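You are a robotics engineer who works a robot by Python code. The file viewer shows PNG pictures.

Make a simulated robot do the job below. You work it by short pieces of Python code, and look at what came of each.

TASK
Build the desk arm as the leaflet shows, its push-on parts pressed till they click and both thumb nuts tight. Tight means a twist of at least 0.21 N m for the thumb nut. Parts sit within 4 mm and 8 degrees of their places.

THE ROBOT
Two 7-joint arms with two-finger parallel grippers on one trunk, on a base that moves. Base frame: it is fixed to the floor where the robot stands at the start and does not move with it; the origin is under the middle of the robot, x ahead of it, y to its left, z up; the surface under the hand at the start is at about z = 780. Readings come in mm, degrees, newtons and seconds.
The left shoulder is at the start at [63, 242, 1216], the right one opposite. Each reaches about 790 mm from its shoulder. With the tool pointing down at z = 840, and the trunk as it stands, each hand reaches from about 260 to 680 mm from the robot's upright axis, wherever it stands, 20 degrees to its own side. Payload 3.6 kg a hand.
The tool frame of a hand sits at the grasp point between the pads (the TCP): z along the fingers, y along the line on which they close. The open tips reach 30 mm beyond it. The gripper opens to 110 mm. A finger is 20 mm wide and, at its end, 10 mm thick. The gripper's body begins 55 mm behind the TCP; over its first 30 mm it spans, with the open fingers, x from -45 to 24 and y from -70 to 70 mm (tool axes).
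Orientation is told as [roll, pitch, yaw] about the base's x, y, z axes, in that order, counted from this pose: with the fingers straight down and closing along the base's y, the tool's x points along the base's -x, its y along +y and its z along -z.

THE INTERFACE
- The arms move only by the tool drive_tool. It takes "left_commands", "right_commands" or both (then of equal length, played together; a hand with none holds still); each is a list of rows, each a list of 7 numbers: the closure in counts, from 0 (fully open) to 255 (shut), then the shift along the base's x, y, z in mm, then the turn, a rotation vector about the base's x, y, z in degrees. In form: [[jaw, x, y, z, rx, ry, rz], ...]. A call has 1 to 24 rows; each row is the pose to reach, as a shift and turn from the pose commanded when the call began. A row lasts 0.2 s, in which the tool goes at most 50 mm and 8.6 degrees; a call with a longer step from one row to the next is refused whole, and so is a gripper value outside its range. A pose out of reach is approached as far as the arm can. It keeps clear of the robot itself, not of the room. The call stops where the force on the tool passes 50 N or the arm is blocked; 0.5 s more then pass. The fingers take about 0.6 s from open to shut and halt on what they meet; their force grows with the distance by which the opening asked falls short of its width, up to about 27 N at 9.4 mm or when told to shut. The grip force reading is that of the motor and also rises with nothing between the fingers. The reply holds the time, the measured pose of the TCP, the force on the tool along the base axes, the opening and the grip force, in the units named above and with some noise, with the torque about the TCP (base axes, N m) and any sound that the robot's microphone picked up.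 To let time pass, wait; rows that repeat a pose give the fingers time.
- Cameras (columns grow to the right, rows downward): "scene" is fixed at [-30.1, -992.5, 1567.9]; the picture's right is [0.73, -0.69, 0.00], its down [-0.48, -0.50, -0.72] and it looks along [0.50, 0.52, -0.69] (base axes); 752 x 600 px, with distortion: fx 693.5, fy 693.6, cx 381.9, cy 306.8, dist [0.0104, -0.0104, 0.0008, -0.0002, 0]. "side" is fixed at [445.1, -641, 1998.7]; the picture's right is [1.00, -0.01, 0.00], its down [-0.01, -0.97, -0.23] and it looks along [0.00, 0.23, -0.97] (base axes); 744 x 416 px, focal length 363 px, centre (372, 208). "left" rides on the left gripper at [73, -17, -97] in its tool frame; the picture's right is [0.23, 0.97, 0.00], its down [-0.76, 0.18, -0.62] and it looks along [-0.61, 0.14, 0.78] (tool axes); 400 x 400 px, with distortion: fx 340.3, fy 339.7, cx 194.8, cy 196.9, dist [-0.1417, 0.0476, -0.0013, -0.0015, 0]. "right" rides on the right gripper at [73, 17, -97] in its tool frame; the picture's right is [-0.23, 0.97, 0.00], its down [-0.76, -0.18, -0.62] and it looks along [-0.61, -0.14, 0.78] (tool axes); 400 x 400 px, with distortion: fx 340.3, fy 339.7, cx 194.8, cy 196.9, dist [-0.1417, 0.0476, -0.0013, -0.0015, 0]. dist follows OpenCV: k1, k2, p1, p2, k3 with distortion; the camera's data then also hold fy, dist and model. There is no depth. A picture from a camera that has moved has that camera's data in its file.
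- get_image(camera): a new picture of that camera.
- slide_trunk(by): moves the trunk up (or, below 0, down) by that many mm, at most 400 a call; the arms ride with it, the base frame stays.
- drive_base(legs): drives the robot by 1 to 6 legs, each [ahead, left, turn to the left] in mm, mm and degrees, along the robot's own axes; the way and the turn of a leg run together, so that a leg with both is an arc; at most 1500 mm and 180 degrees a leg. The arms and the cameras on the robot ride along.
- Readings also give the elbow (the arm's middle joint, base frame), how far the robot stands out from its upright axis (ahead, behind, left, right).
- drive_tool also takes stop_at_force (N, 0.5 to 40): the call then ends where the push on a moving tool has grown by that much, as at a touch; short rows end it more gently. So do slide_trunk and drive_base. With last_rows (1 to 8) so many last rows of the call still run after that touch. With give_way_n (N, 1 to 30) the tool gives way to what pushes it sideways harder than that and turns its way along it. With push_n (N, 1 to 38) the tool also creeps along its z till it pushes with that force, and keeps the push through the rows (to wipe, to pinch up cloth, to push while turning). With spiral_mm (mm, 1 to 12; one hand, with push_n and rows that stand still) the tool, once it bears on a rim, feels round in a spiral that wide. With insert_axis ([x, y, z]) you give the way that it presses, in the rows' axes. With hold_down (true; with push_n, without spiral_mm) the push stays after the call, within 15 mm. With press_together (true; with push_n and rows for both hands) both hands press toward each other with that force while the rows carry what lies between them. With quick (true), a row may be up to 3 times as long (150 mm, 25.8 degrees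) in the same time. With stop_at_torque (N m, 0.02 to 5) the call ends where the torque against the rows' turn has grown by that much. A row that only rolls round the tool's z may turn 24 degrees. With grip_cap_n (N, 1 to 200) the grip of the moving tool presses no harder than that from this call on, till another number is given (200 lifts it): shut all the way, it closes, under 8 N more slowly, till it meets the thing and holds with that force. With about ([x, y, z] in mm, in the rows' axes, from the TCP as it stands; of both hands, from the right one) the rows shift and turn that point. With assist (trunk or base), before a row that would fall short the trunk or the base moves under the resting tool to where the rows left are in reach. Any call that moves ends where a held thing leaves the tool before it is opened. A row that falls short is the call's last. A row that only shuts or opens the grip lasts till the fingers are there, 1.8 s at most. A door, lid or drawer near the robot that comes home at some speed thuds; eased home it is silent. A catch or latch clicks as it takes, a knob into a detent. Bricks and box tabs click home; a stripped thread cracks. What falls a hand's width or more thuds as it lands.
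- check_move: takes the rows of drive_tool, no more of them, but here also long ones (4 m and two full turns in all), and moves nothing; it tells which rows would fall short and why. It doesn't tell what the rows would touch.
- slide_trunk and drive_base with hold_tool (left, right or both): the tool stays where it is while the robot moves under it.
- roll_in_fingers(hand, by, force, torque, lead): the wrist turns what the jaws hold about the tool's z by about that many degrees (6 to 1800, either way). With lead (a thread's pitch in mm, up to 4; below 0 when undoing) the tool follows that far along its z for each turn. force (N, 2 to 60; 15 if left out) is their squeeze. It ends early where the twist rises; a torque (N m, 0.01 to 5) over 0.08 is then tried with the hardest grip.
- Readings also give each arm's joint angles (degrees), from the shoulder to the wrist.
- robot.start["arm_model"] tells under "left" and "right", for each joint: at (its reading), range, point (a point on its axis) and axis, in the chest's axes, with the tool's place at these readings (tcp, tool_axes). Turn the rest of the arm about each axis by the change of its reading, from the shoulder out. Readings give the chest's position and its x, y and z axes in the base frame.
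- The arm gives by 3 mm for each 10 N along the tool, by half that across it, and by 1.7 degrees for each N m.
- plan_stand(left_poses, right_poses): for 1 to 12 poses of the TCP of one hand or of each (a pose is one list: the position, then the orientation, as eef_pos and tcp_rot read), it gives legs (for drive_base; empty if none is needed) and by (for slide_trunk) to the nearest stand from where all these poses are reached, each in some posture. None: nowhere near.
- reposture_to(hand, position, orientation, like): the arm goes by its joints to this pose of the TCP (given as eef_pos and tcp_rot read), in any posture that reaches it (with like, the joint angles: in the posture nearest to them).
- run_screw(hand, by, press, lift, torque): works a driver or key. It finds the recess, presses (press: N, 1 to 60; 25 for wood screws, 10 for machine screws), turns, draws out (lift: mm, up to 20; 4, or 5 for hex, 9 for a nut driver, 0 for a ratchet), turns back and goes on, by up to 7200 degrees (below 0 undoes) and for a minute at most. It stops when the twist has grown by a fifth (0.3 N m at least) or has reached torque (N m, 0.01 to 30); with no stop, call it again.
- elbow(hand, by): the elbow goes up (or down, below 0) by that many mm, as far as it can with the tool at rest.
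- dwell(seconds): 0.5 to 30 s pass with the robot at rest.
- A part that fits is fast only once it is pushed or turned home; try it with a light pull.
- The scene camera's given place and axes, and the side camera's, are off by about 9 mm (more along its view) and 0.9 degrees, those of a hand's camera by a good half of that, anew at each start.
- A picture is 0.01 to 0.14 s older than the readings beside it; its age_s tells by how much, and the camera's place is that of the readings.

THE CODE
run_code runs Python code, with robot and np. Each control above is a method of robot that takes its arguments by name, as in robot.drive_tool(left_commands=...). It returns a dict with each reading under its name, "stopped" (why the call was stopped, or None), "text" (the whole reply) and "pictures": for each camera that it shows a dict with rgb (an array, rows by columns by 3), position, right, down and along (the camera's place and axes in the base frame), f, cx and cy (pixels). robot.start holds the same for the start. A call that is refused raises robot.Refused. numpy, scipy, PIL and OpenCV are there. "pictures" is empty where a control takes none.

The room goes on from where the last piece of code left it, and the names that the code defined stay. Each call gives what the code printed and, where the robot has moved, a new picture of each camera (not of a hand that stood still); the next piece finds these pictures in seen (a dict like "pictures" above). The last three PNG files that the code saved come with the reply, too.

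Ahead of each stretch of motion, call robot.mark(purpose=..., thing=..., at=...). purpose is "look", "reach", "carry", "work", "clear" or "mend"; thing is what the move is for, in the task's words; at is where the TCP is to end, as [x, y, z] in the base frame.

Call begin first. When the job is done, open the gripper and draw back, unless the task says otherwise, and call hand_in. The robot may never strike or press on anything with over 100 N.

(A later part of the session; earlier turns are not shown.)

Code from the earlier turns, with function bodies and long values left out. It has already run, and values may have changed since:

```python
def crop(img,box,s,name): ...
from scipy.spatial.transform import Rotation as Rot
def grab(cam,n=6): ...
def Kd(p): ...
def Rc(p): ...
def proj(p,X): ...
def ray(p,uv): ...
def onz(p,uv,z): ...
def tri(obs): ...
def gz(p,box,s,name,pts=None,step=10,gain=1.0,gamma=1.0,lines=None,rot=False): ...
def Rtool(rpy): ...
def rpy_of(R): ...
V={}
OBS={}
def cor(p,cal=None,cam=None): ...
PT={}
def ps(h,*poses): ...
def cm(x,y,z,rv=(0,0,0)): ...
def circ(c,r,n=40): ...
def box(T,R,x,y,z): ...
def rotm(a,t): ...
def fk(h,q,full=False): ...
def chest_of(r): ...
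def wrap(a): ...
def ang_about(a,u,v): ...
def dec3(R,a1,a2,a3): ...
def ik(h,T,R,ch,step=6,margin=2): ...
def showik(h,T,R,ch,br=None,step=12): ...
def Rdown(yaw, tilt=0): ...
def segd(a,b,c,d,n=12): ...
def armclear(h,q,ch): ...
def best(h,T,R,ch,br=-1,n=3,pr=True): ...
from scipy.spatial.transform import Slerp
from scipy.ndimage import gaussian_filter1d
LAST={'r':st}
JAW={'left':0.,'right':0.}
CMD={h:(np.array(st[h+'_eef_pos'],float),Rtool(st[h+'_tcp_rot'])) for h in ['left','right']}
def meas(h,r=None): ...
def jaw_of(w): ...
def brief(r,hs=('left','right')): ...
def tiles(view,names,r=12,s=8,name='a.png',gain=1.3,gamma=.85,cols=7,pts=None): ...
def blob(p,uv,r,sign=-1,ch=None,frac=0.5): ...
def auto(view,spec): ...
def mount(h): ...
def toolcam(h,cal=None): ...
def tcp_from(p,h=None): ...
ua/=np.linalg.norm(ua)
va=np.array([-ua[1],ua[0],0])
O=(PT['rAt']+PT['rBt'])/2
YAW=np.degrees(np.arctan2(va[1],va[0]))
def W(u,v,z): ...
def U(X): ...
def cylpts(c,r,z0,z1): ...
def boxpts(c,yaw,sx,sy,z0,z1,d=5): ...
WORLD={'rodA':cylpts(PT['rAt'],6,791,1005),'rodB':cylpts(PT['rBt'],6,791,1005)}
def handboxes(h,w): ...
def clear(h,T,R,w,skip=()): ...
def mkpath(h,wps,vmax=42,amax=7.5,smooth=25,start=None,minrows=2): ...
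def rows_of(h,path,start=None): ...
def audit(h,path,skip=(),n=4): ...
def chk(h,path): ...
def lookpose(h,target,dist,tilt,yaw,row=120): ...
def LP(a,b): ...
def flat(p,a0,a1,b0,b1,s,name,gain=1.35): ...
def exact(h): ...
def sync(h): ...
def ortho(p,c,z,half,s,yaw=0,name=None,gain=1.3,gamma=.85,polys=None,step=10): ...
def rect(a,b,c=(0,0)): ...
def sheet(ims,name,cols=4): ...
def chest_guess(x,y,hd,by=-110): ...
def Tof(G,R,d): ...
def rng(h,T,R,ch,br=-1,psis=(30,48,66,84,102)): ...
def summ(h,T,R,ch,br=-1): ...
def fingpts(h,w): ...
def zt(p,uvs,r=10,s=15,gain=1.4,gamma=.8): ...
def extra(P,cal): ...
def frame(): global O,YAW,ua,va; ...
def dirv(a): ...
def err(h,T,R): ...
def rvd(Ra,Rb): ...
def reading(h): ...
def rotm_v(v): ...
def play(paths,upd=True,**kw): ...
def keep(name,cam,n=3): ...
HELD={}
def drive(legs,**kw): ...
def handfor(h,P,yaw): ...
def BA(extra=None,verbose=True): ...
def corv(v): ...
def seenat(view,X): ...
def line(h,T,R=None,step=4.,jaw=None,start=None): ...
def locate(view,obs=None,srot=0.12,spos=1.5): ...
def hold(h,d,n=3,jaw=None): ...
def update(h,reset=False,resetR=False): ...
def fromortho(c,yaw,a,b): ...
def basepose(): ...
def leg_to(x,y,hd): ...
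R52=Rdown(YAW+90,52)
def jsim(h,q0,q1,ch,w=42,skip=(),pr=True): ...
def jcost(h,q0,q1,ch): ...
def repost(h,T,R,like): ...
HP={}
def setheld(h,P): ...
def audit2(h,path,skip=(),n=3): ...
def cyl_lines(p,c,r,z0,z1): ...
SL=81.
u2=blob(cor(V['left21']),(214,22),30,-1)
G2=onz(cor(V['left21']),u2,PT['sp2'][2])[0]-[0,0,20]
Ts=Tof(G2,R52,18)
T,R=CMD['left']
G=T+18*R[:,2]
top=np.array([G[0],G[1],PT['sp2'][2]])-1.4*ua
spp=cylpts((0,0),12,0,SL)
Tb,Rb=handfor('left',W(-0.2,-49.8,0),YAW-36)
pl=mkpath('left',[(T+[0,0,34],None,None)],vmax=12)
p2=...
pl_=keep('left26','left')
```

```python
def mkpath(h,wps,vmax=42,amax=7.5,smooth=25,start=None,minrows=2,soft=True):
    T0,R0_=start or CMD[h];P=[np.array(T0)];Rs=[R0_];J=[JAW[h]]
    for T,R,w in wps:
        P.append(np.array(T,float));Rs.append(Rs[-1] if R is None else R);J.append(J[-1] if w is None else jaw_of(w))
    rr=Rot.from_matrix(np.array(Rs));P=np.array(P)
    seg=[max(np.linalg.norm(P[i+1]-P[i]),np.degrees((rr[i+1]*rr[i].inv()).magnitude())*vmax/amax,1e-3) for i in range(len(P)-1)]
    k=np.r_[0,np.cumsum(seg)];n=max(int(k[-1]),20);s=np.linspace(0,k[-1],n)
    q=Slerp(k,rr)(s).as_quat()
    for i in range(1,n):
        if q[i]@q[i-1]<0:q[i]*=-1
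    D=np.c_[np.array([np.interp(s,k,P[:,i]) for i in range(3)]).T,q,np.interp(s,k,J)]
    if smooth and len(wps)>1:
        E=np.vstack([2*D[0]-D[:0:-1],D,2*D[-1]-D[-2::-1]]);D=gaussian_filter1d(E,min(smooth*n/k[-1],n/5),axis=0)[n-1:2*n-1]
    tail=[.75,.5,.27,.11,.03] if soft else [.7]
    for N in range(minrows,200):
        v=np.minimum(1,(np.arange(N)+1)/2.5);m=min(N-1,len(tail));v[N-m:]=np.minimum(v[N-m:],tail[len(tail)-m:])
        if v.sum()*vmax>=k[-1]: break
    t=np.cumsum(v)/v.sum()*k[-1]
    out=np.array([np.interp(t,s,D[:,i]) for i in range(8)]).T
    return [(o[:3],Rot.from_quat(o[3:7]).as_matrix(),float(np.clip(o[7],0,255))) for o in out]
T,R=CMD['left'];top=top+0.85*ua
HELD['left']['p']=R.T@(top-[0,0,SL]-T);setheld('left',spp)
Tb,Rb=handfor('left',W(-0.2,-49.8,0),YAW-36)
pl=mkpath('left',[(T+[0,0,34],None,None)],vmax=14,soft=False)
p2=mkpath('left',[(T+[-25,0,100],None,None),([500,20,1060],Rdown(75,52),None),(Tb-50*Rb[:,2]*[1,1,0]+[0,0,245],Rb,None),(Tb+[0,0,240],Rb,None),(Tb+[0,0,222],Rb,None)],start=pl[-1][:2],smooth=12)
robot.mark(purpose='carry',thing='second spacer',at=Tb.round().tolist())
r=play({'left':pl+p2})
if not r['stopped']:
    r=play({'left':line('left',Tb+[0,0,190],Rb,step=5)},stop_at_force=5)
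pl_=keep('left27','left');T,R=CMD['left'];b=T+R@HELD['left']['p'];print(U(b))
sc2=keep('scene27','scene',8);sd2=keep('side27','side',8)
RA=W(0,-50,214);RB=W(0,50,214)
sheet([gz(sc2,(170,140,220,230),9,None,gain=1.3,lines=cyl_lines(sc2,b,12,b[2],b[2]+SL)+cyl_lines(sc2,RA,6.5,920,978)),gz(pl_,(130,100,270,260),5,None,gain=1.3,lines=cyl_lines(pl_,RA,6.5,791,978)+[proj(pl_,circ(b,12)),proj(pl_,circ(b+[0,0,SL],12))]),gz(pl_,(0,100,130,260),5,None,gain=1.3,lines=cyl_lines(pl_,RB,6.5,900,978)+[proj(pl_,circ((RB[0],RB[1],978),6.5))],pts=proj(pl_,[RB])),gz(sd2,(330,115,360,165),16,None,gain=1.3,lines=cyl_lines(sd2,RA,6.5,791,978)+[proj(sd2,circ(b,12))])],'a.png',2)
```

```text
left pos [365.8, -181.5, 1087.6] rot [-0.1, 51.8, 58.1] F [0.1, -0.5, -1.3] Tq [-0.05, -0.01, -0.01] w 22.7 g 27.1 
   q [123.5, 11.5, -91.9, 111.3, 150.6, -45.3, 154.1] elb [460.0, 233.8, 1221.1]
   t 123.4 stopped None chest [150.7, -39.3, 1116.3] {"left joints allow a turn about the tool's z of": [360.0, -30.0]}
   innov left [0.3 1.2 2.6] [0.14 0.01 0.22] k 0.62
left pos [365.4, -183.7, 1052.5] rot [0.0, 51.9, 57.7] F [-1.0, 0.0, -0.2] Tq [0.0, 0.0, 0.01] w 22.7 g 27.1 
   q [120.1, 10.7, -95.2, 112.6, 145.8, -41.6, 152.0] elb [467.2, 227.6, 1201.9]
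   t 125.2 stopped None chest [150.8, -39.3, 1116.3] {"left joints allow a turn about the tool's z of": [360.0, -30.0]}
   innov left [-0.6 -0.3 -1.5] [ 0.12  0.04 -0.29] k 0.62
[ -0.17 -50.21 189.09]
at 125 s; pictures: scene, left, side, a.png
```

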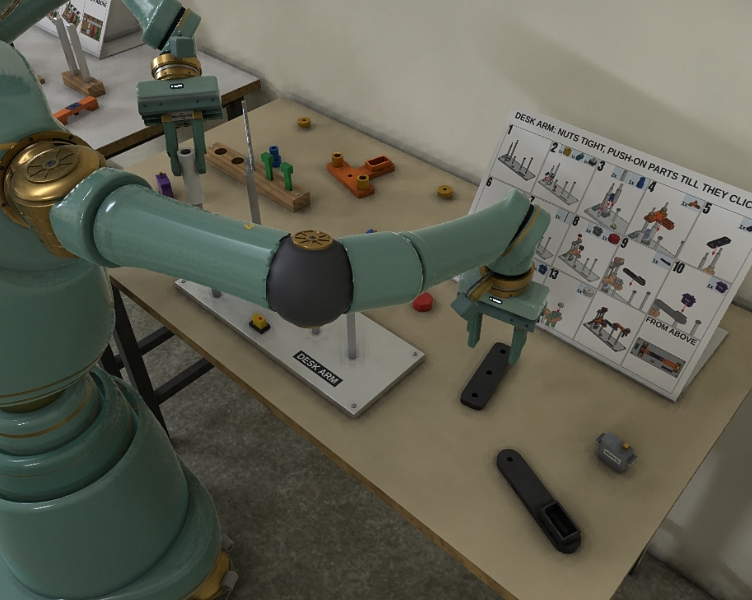

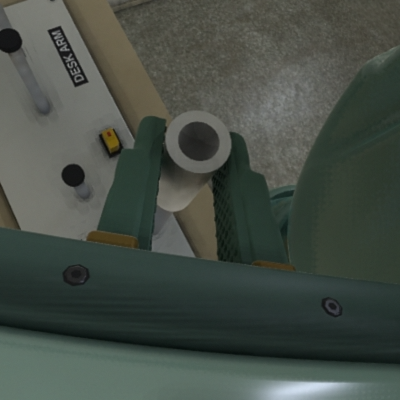

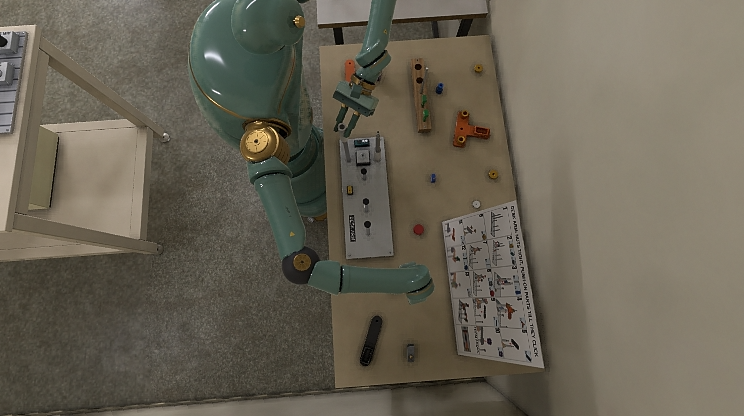

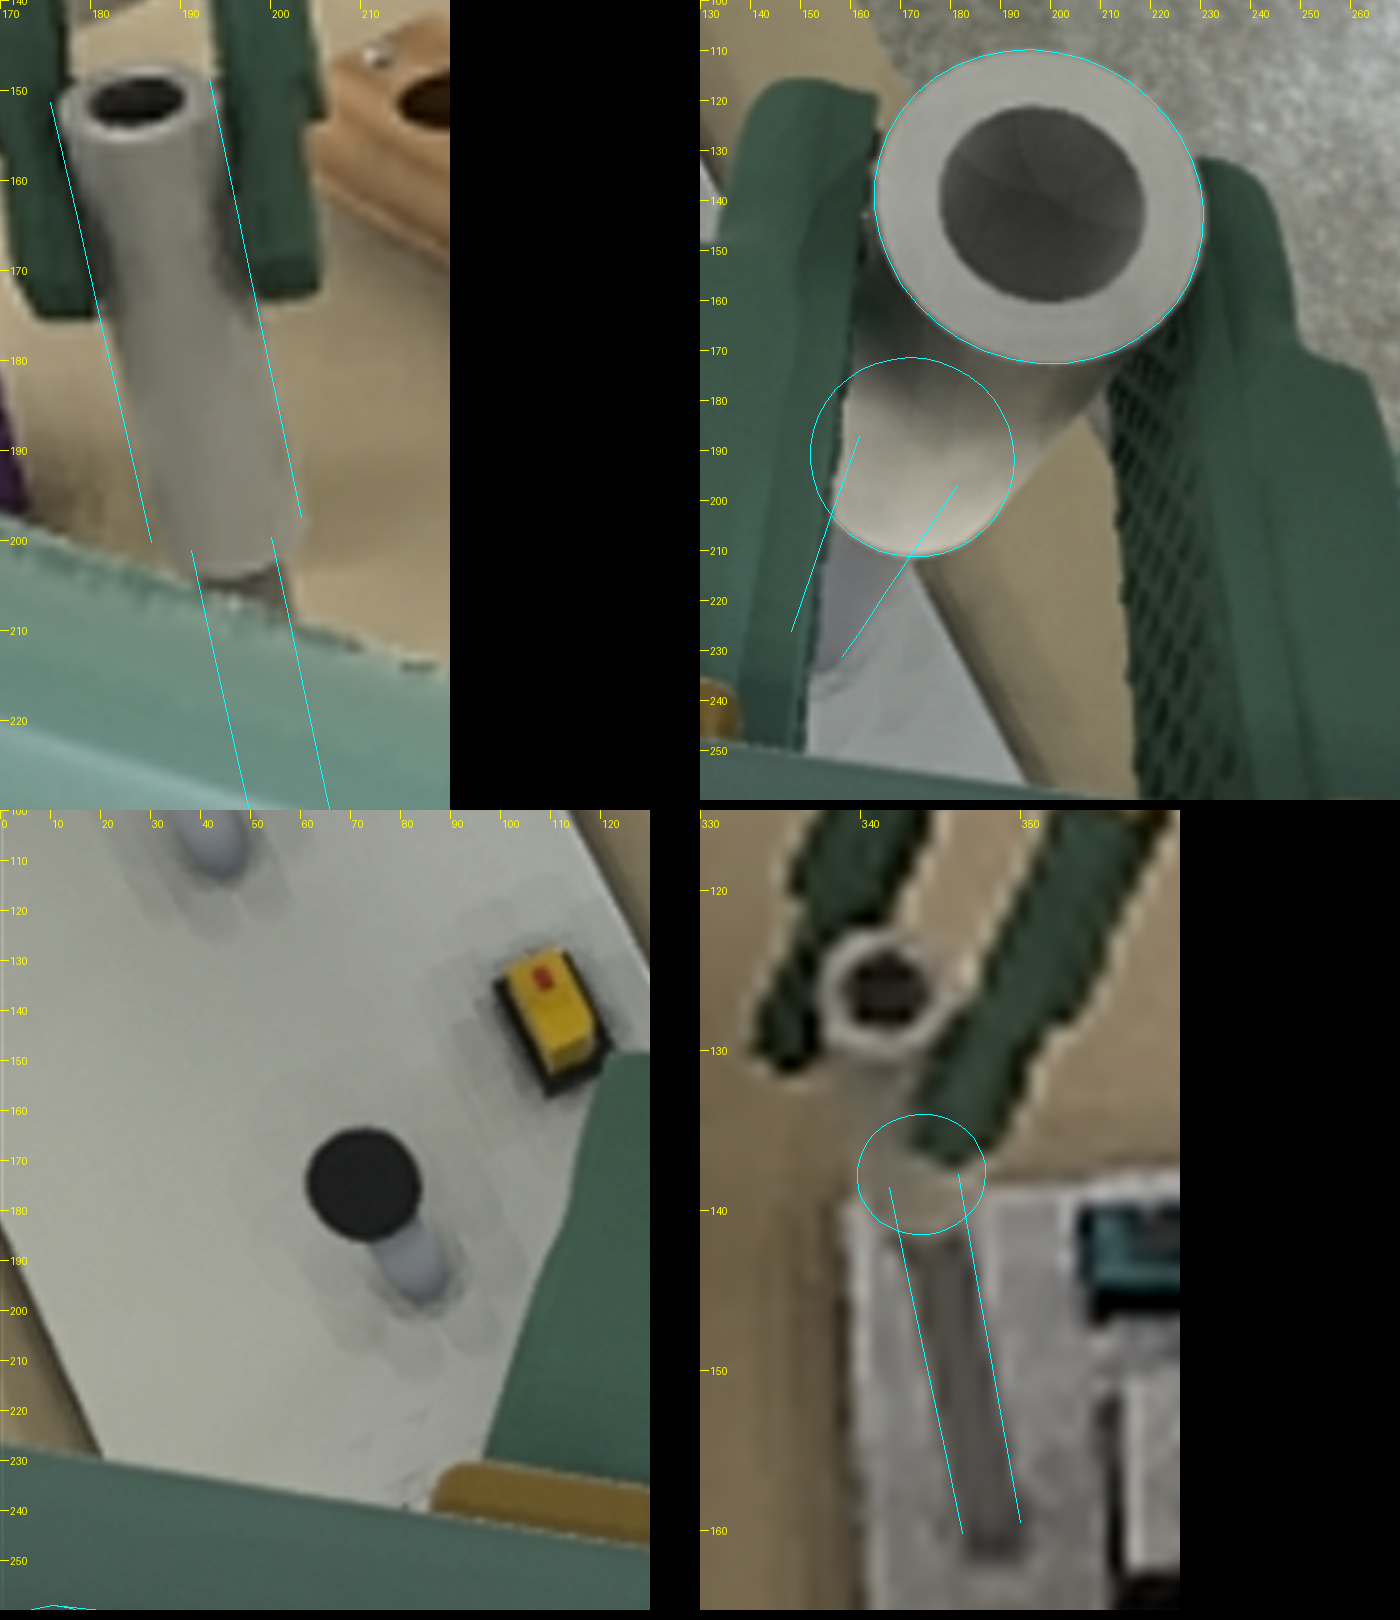

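```python
T,R=CMD['left'];Tb=T-[0,0,189.1]
p=line('left',T-[0,0,9],R,step=3);p+=line('left',Tb+[0,0,9],R,step=14,start=p[-1][:2]);p+=line('left',Tb-[0,0,6],R,step=3,start=p[-1][:2])
r=play({'left':p},stop_at_force=6)
T,R=reading('left');print(U(T+R@HELD['left']['p']))
```

```text
left pos [364.6, -181.9, 861.8] rot [0.1, 51.9, 57.7] F [-0.6, 0.2, 1.9] Tq [-0.02, 0.03, -0.01] w 22.7 g 26.9 
   q [100.2, 6.5, -113.0, 107.9, 126.1, -26.6, 138.5] elb [483.0, 209.0, 1088.9]
   t 134.3 stopped stopped in row 21 (left hand): the force on the tool changed by as much as was asked; the commanded pose now lies on the row's line, as far along as the tool got chest [149.9, -38.6, 1116.9] {"left joints allow a turn about the tool's z of": [340.0, -70.0], 'stopped in row 21 (left hand)': "the force on the tool changed by as much as was asked; the commanded pose now lies on the row's line, as far along as the tool got"}
   innov left [-0.1  0.7  4.7] [ 0.03  0.12 -0.21] k 1.00
[ -0.93 -50.46  -1.31]
at 134 s; pictures: scene, left, side
```

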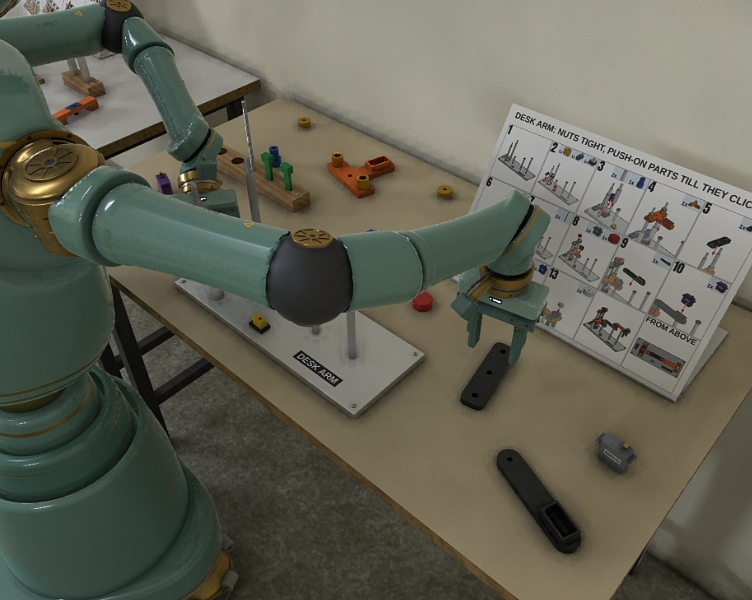

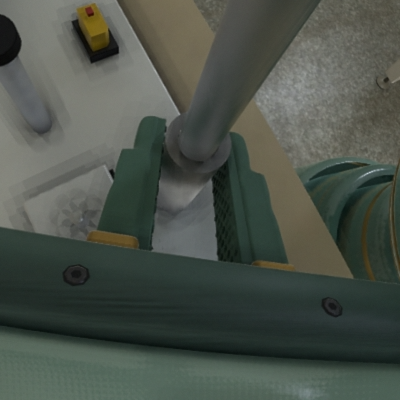

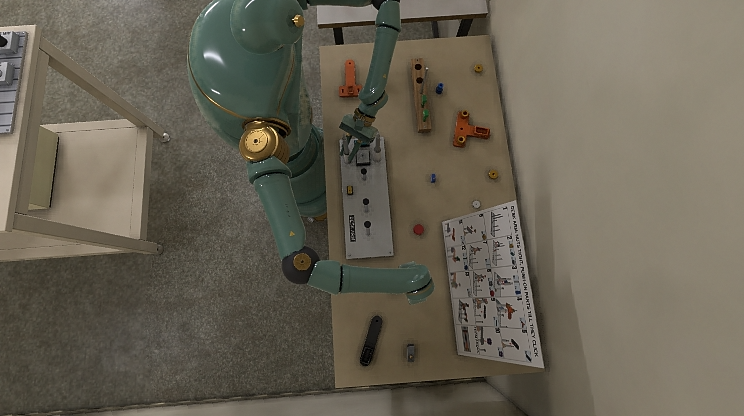

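```python
HP.pop('left');WORLD['spA']=cylpts(W(0,-50,0),12,791,791+SL)
ob=[]
for v,uv in [('left20',(78,7)),('left25',(50,93)),('left26',(49,91))]:
    u=blob(cor(V[v]),uv,14,-1);ob.append((cor(V[v]),u));print(u)
ob+=[(cor(V['scene0']),np.array((273.4,147.6))),(corv('left2'),np.array(OBS['left2']['coup']))]
X,e=tri(ob);print(X,e);CP=X
ims=[]
for v,box,s in [('left26',(10,60,110,160),8),('scene24',(258,138,298,178),20),('left16',(60,0,140,60),10)]:
    p=cor(V[v]);ims.append(gz(p,box,s,None,gain=1.6,gamma=.7,lines=[proj(p,circ((X[0],X[1],z),r)) for z,r in[(X[2],9.3),(797,12),(780.3,12)]]))
sheet(ims,'a.png',2)
```

```text
[77.59  4.97]
[50.42 92.91]
[49.59 90.4 ]
[687.65  77.32 818.52] [array([-0.4,  0.9]), array([ 0.1, -1.9]), array([0.4, 0.6]), array([-0.1,  0.1]), array([0.1, 0.2])]
at 134 s; pictures: a.png
```

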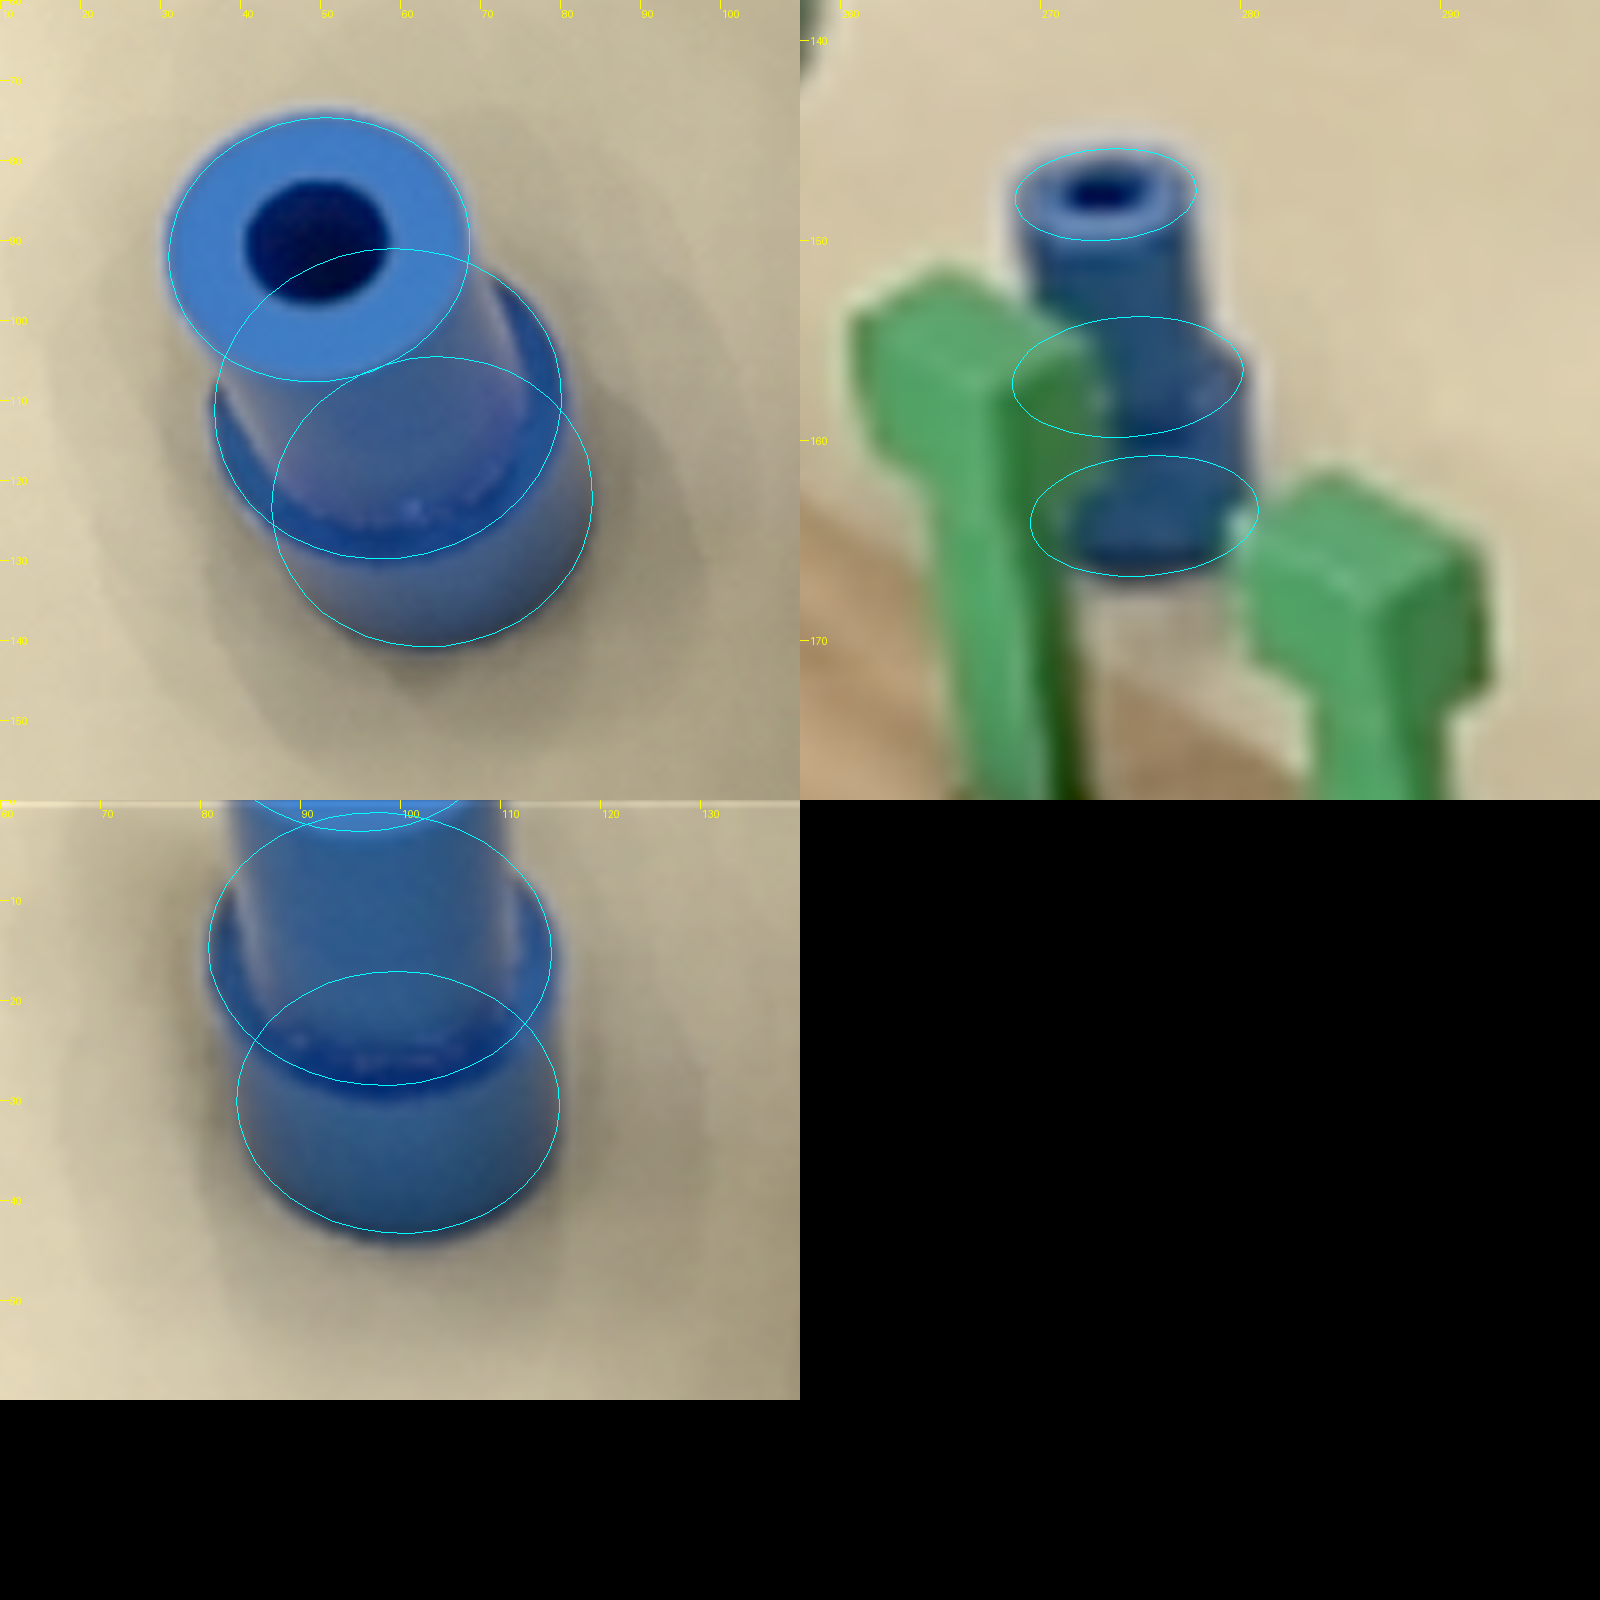

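```python
ch=chest_of(LAST['r'])
for yw,th in [(94,52),(84,52),(84,44),(94,44),(84,60)]:
    R_=Rdown(yw,th);T_=Tof(W(0,0,75),R_,18);o,d=ik('left',T_,R_,ch,6,0)
    print(yw,th,' | '.join('%d:%s'%(x[0],x[1][4:].round(0).astype(int).tolist()) for x in o if x[0] in(30,42,54,66,78,90) and x[1][1]<90 and x[1][6]>60), ['%.0f %s %s'%c for c in clear('left',T_,R_,26,('plate','table'))[:3]])
for yw in (94,105,115):
    R_=Rdown(yw,52);T_=Tof([687.6,77.3,813.5],R_,18);o,d=ik('left',T_,R_,ch,6,0)
    print(yw,d,' | '.join('%d:%s'%(x[0],x[1][4:].round(0).astype(int).tolist()) for x in o if x[0] in(30,42,54,66,78,90) and x[1][1]<90), ['%.0f %s %s'%c for c in clear('left',T_,R_,36,('plate','table','coup'))[:3]])
```

```text
94 52 30:[141, 36, 141] | 42:[155, 31, 122] ['13 fing1 spA', '13 fing-1 spB', '13 tip-1 motor']
84 52 30:[118, 28, 159] | 42:[134, 19, 141] ['10 fing-1 spB', '11 cam rodB', '13 tip1 motor']
84 44 30:[128, 16, 160] ['5 cam rodB', '10 fing-1 spB', '13 tip1 motor']
94 44 30:[157, 24, 136] | 54:[-159, 27, 76] ['7 cam rodB', '13 fing1 spA', '13 tip-1 motor']
84 60 30:[110, 40, 156] | 42:[117, 29, 147] | 54:[132, 20, 131] ['10 fing-1 spB', '14 fing-1 rodB', '14 tip-1 motor']
94 534.5236060839972 42:[2, 53, -128] | 42:[-150, -53, 80] | 54:[-14, 52, -118] | 66:[-31, 53, -109] | 78:[-48, 56, -102] | 78:[162, -56, 108] | 90:[-64, 62, -97] | 90:[149, -62, 117] ['19 fing1 rack', '23 tip1 rack', '26 bump rack']
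105 504.9920313469951 42:[16, 36, -126] | 42:[-145, -36, 72] | 54:[-5, 34, -110] | 66:[-28, 35, -95] | 78:[-50, 39, -84] | 78:[151, -39, 117] | 90:[-68, 46, -77] | 90:[136, -46, 127] ['16 fing1 rack', '17 bump rack', '21 tip1 rack']
115 479.32234991022113 42:[38, 23, -134] | 42:[-131, -23, 58] | 54:[6, 18, -108] | 66:[-32, 19, -77] | 66:[158, -19, 112] | 78:[-60, 26, -60] | 78:[133, -26, 133] | 90:[-79, 35, -53] | 90:[118, -35, 145] ['15 fing1 rack', '16 bump rack', '20 tip1 rack']
at 134 s; pictures: none, as the robot has not moved
```

```python
Rc1=Rdown(97,55);Gc=np.array([687.6,77.3,813.5]);Tc=Tof(Gc,Rc1,18)
T,R=CMD['left']
pl=hold('left',[0,0,0],2,jaw_of(34));JAW['left']=jaw_of(34)
pl+=mkpath('left',[(T-60*R[:,2],None,None),([450,-20,925],Rdown(72,53),38),([560,160,915],Rdown(90,55),None),([675,160,880],Rc1,None),(Tc-30*ua+[0,0,22],Rc1,None),(Tc,Rc1,36)],smooth=14,vmax=38)
audit('left',pl,skip=('plate','table'),n=7);chk('left',pl)
Rc2=Rdown(88,55);Tc2=Tof(W(0,0,68),Rc2,18)
p3=mkpath('left',[(Tc+[0,15,60],None,None),([660,165,900],None,None),([540,140,915],None,None),([420,-60,925],Rc2,None),(Tc2+[0,0,45],Rc2,None),(Tc2,Rc2,None)],start=(Tc,Rc1),smooth=14)
audit('left',p3,skip=('plate','table'),n=7);chk('left',pl[::2]+p3[::2]+p3[-1:])
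```

```text
left 23 rows; clearance [('spA', (4.3, 'tip-1', 2)), ('coup', (5.1, 'tip1', 20)), ('rodA', (9.9, 'tip-1', 0)), ('motor', (13.7, 'fing-1', 0)), ('spB', (16.2, 'body', 1)), ('rodB', (16.7, 'body', 2)), ('rack', (17.8, 'fing1', 22))]
check: every row is in reach
left 20 rows; clearance [('coup', (3.9, 'tip1', 0)), ('spB', (6.3, 'fing-1', 19)), ('lead', (8.2, 'wrist', 0)), ('spA', (9.1, 'fing1', 19)), ('rodB', (10.1, 'fing-1', 15)), ('rodA', (14.3, 'fing1', 19)), ('motor', (14.4, 'tip1', 19))]
check: every row is in reach
at 134 s; pictures: scene, side
```

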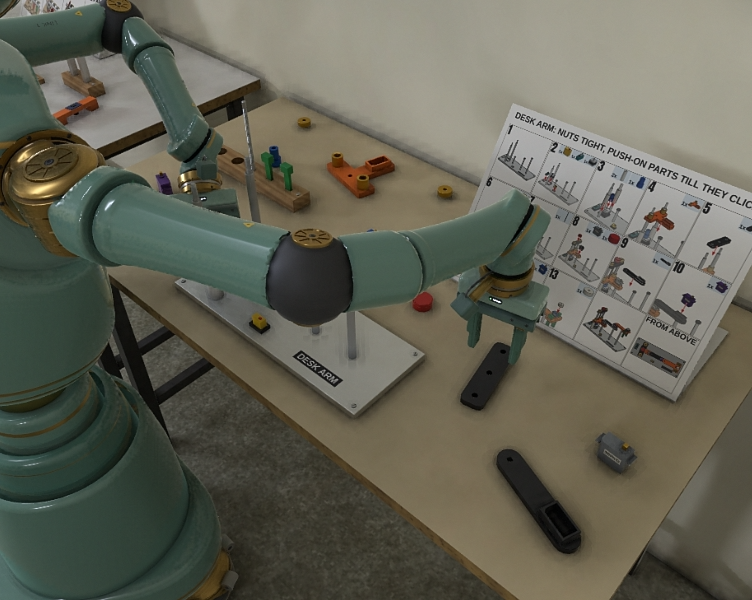

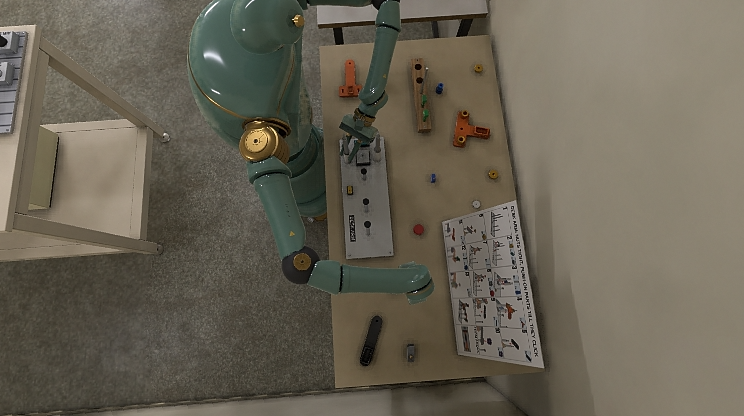

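```python
pl=hold('left',[0,0,0],2,jaw_of(34))
pl+=mkpath('left',[(T-60*R[:,2],None,None),([450,-20,925],Rdown(72,53),40),([560,165,915],Rdown(90,55),44),([678,165,880],Rc1,None),(Tc+35*dirv(97)+[0,0,22],Rc1,None),(Tc,Rc1,40)],smooth=12,vmax=38)
audit('left',pl,skip=('plate','table'),n=7)
robot.mark(purpose='clear',thing='second spacer',at=pl[5][0].round().tolist())
r=play({'left':pl[:5]},upd=False)
robot.mark(purpose='reach',thing='blue coupler',at=Tc.round().tolist())
r=play({'left':pl[5:]})
pl_=keep('left28','left');T,R=CMD['left']
sheet([ortho(pl_,T+18*R[:,2],818.5,25,16,7,polys=[circ((0,0,0),9.5)[:,:2]],step=5)],'a.png',2);print((T+18*R[:,2]))
```

```text
left 23 rows; clearance [('spA', (4.3, 'tip-1', 2)), ('coup', (7.4, 'tip1', 22)), ('rodA', (9.9, 'tip-1', 0)), ('motor', (13.7, 'fing-1', 0)), ('rack', (15.9, 'fing1', 22)), ('spB', (16.2, 'body', 1)), ('rodB', (16.7, 'body', 2))]
left pos [399.1, -121.8, 900.5] rot [-0.1, 51.9, 60.2] F [-0.7, -0.4, -0.5] Tq [0.0, 0.03, 0.03] w 34.8 g 0.0 
   q [103.7, 20.3, -109.4, 115.1, 131.8, -33.7, 136.7] elb [475.9, 283.8, 1108.8]
   t 136.1 stopped None chest [150.0, -38.4, 1116.8] {"left joints allow a turn about the tool's z of": [340.0, -60.0]}
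left pos [684.5, 92.3, 824.6] rot [-0.2, 55.0, 96.8] F [-0.3, 0.0, 0.4] Tq [-0.02, 0.0, 0.0] w 41.0 g 0.0 
   q [76.6, 37.7, -78.9, 68.8, 143.7, -60.6, 119.3] elb [412.7, 367.2, 1004.6]
   t 140.0 stopped None chest [150.2, -38.6, 1116.7] {"left joints allow a turn about the tool's z of": [310.0, -60.0]}
   innov left [-0.7  0.6  0.6] [ 0.01 -0.01  0.03] k 0.67
[687.11  77.67 813.89]
at 140 s; pictures: scene, left, side, a.png
```

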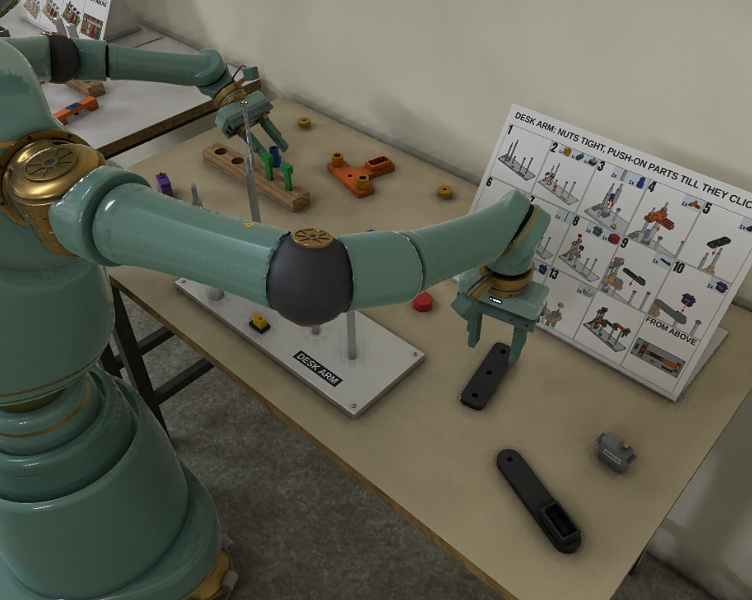

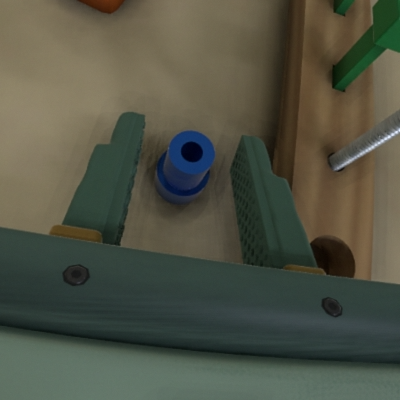

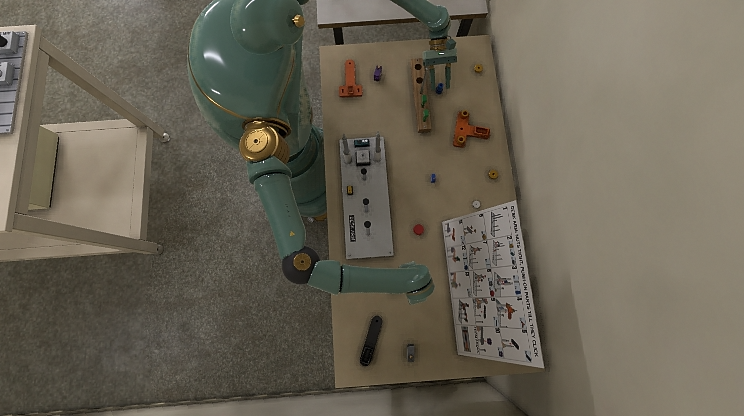

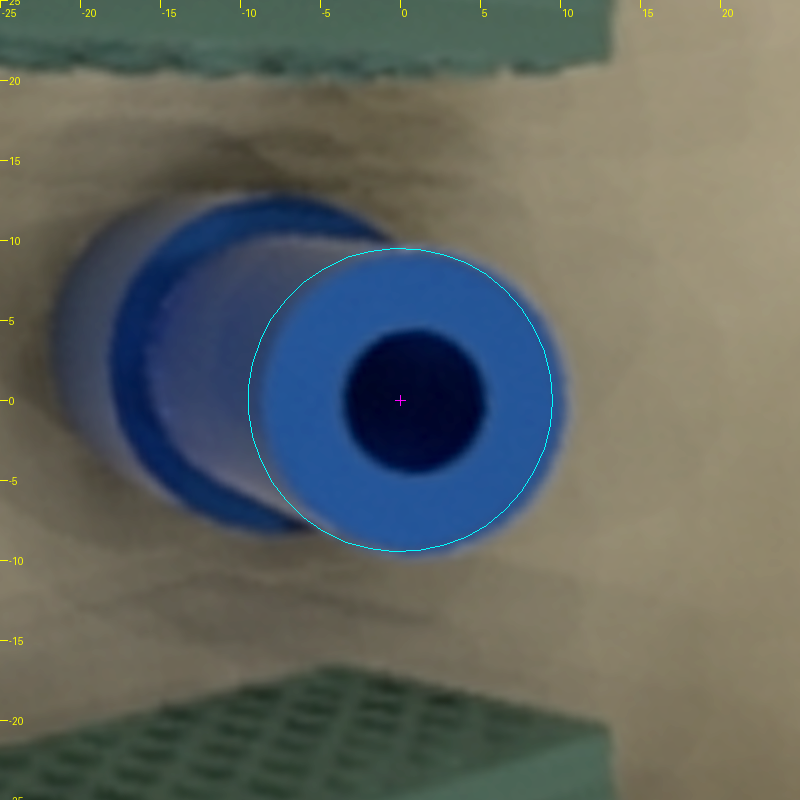

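```python
r=play({'left':hold('left',[0,0,0],1,jaw_of(28))+hold('left',[0,0,0],3,255)},upd=False)
pl_=keep('left29','left');T,R=CMD['left'];G=T+18*R[:,2]
sheet([ortho(pl_,G,818.5,25,16,7,polys=[circ((0,0,0),9.5)[:,:2]],step=5),ortho(pl_,G,780.3,25,16,7,polys=[circ((0,0,0),12.2)[:,:2]],step=5)],'a.png',2)
```

```text
left pos [684.6, 92.0, 825.0] rot [-0.1, 55.0, 96.9] F [0.7, 0.6, 1.3] Tq [-0.03, -0.03, -0.03] w 17.8 g 27.4 
   q [76.7, 37.6, -78.9, 68.7, 143.7, -60.6, 119.4] elb [412.7, 367.2, 1004.6]
   t 141.4 stopped None chest [150.0, -38.5, 1116.8] {'left_mean force': [0.03, 0.03, 0.28], 'right_mean force': [-0.04, -0.21, -0.16], "left joints allow a turn about the tool's z of": [310.0, -60.0]}
at 141 s; pictures: scene, left, side, a.png
```

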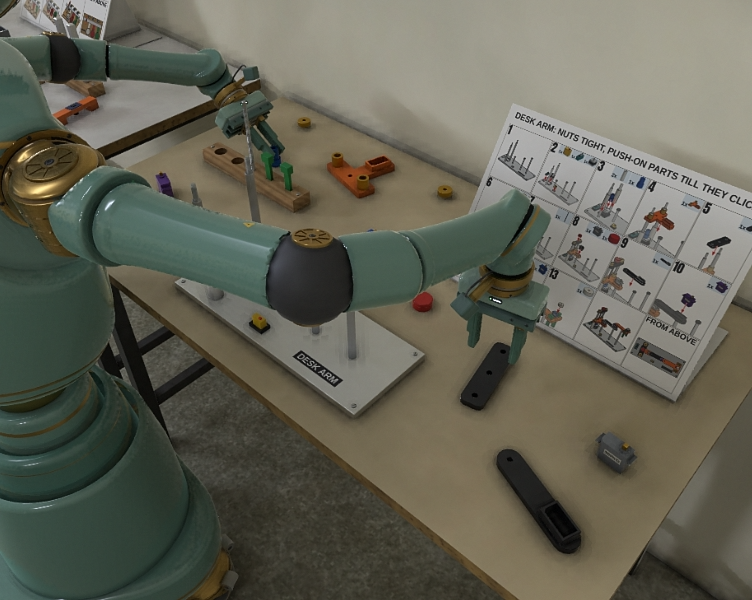

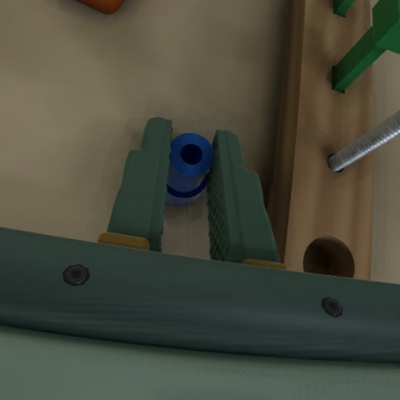

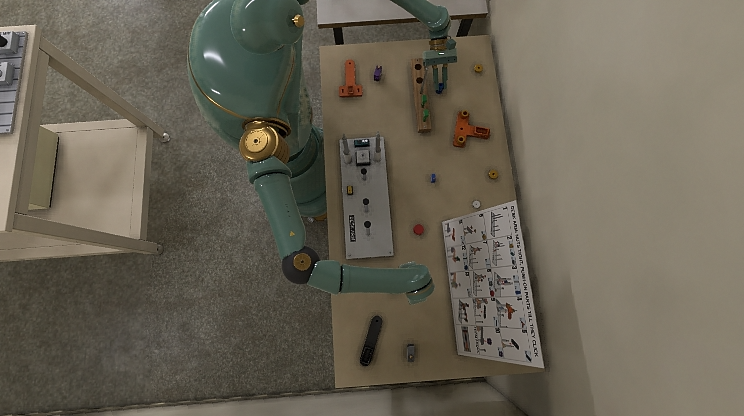

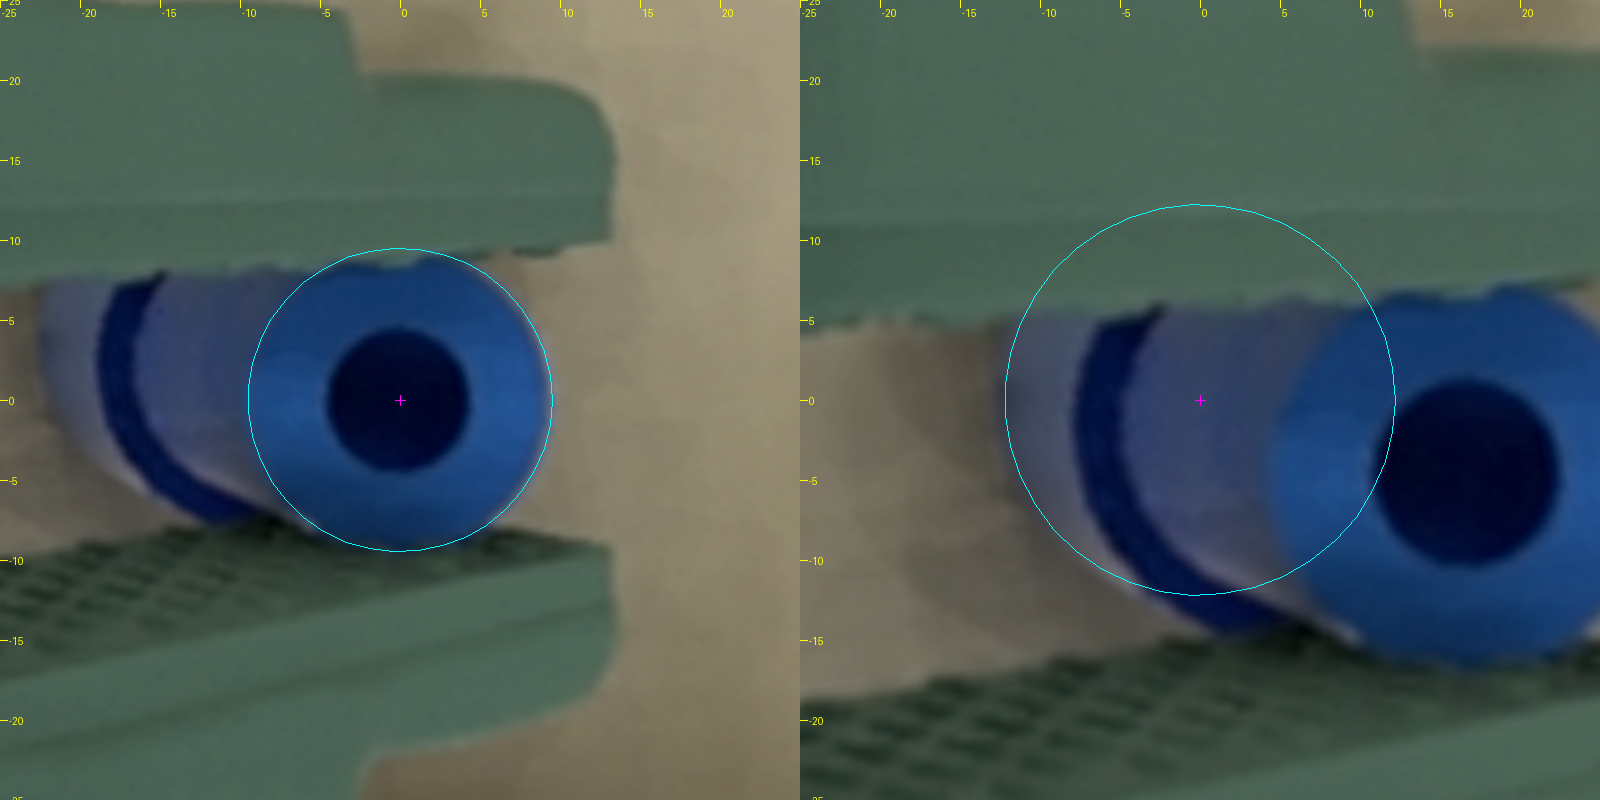

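```python
bot=np.array([G[0],G[1],780.3])-0.25*dirv(-83)
HELD['left']=dict(R=R.T@rotm([0,0,1],np.radians(7)),p=R.T@(bot-T));setheld('left',cylpts((0,0),12,0,38));WORLD.pop('coup')
Tp,Rp=handfor('left',W(0,0.8,57),-1)
p3=mkpath('left',[(T+[0,10,50],None,None),([660,170,900],None,None),([540,150,920],None,None),([415,-50,930],Rp,None),(Tp+[0,0,18]-22*ua,Rp,None),(Tp,Rp,None)],smooth=12,vmax=38)
JW=JAW['left'];JAW['left']=jaw_of(18);pa=[(a,b,jaw_of(18)) for a,b,c in p3];audit2('left',pa,skip=('plate','table'));JAW['left']=JW;chk('left',p3+[(Tp-[0,0,24],Rp,255)])
robot.mark(purpose='carry',thing='blue coupler',at=(Tp-[0,0,22]).round().tolist())
r=play({'left':p3})
pl_=keep('left30','left');T,R=CMD['left'];b=T+R@HELD['left']['p'];print(U(b))
sheet([ortho(pl_,W(0,0,0),O[2]+32.4,32,12.5,YAW,polys=[rect(42,42)],step=5),ortho(pl_,W(0,0,0),O[2]+34.4,32,12.5,YAW,polys=[circ((0,0,0),11)[:,:2]],step=5),ortho(pl_,W(0,0,0),b[2],32,12.5,YAW,polys=[circ(U(b),12.3)[:,:2]],step=5),gz(pl_,(0,0,400,400),2,None,step=20,lines=[proj(pl_,circ(W(0,s*50,SL),12)) for s in(1,-1)]+[proj(pl_,circ(W(0,s*50,0),12)) for s in(1,-1)])],'a.png',2)
```

```text
left 21 rows; clearance [('rodB', (17.5, 'fing-1', 20)), ('spB', (18.3, 'tip-1', 20)), ('spA', (19.4, 'tip1', 18)), ('rodA', (22.2, 'fing1', 20))]
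   held [('motor', (9.9, 20)), ('spB', (25.6, 19)), ('spA', (26.9, 20))]
check: every row is in reach
left pos [409.5, -175.5, 892.0] rot [0.0, 55.1, 89.2] F [-0.3, -0.3, -0.8] Tq [0.01, 0.04, 0.02] w 17.8 g 27.1 
   q [130.8, -6.9, -136.5, 121.3, 134.6, 29.9, 141.7] elb [454.1, 141.3, 1237.5]
   t 146.3 stopped None chest [150.9, -39.4, 1114.5] {"left joints allow a turn about the tool's z of": [330.0, -60.0]}
   innov left [-0.2  0.5 -0.3] [-0.14  0.04  0.19] k 0.62
[-0.29  0.73 56.85]
at 146 s; pictures: scene, left, side, a.png
```

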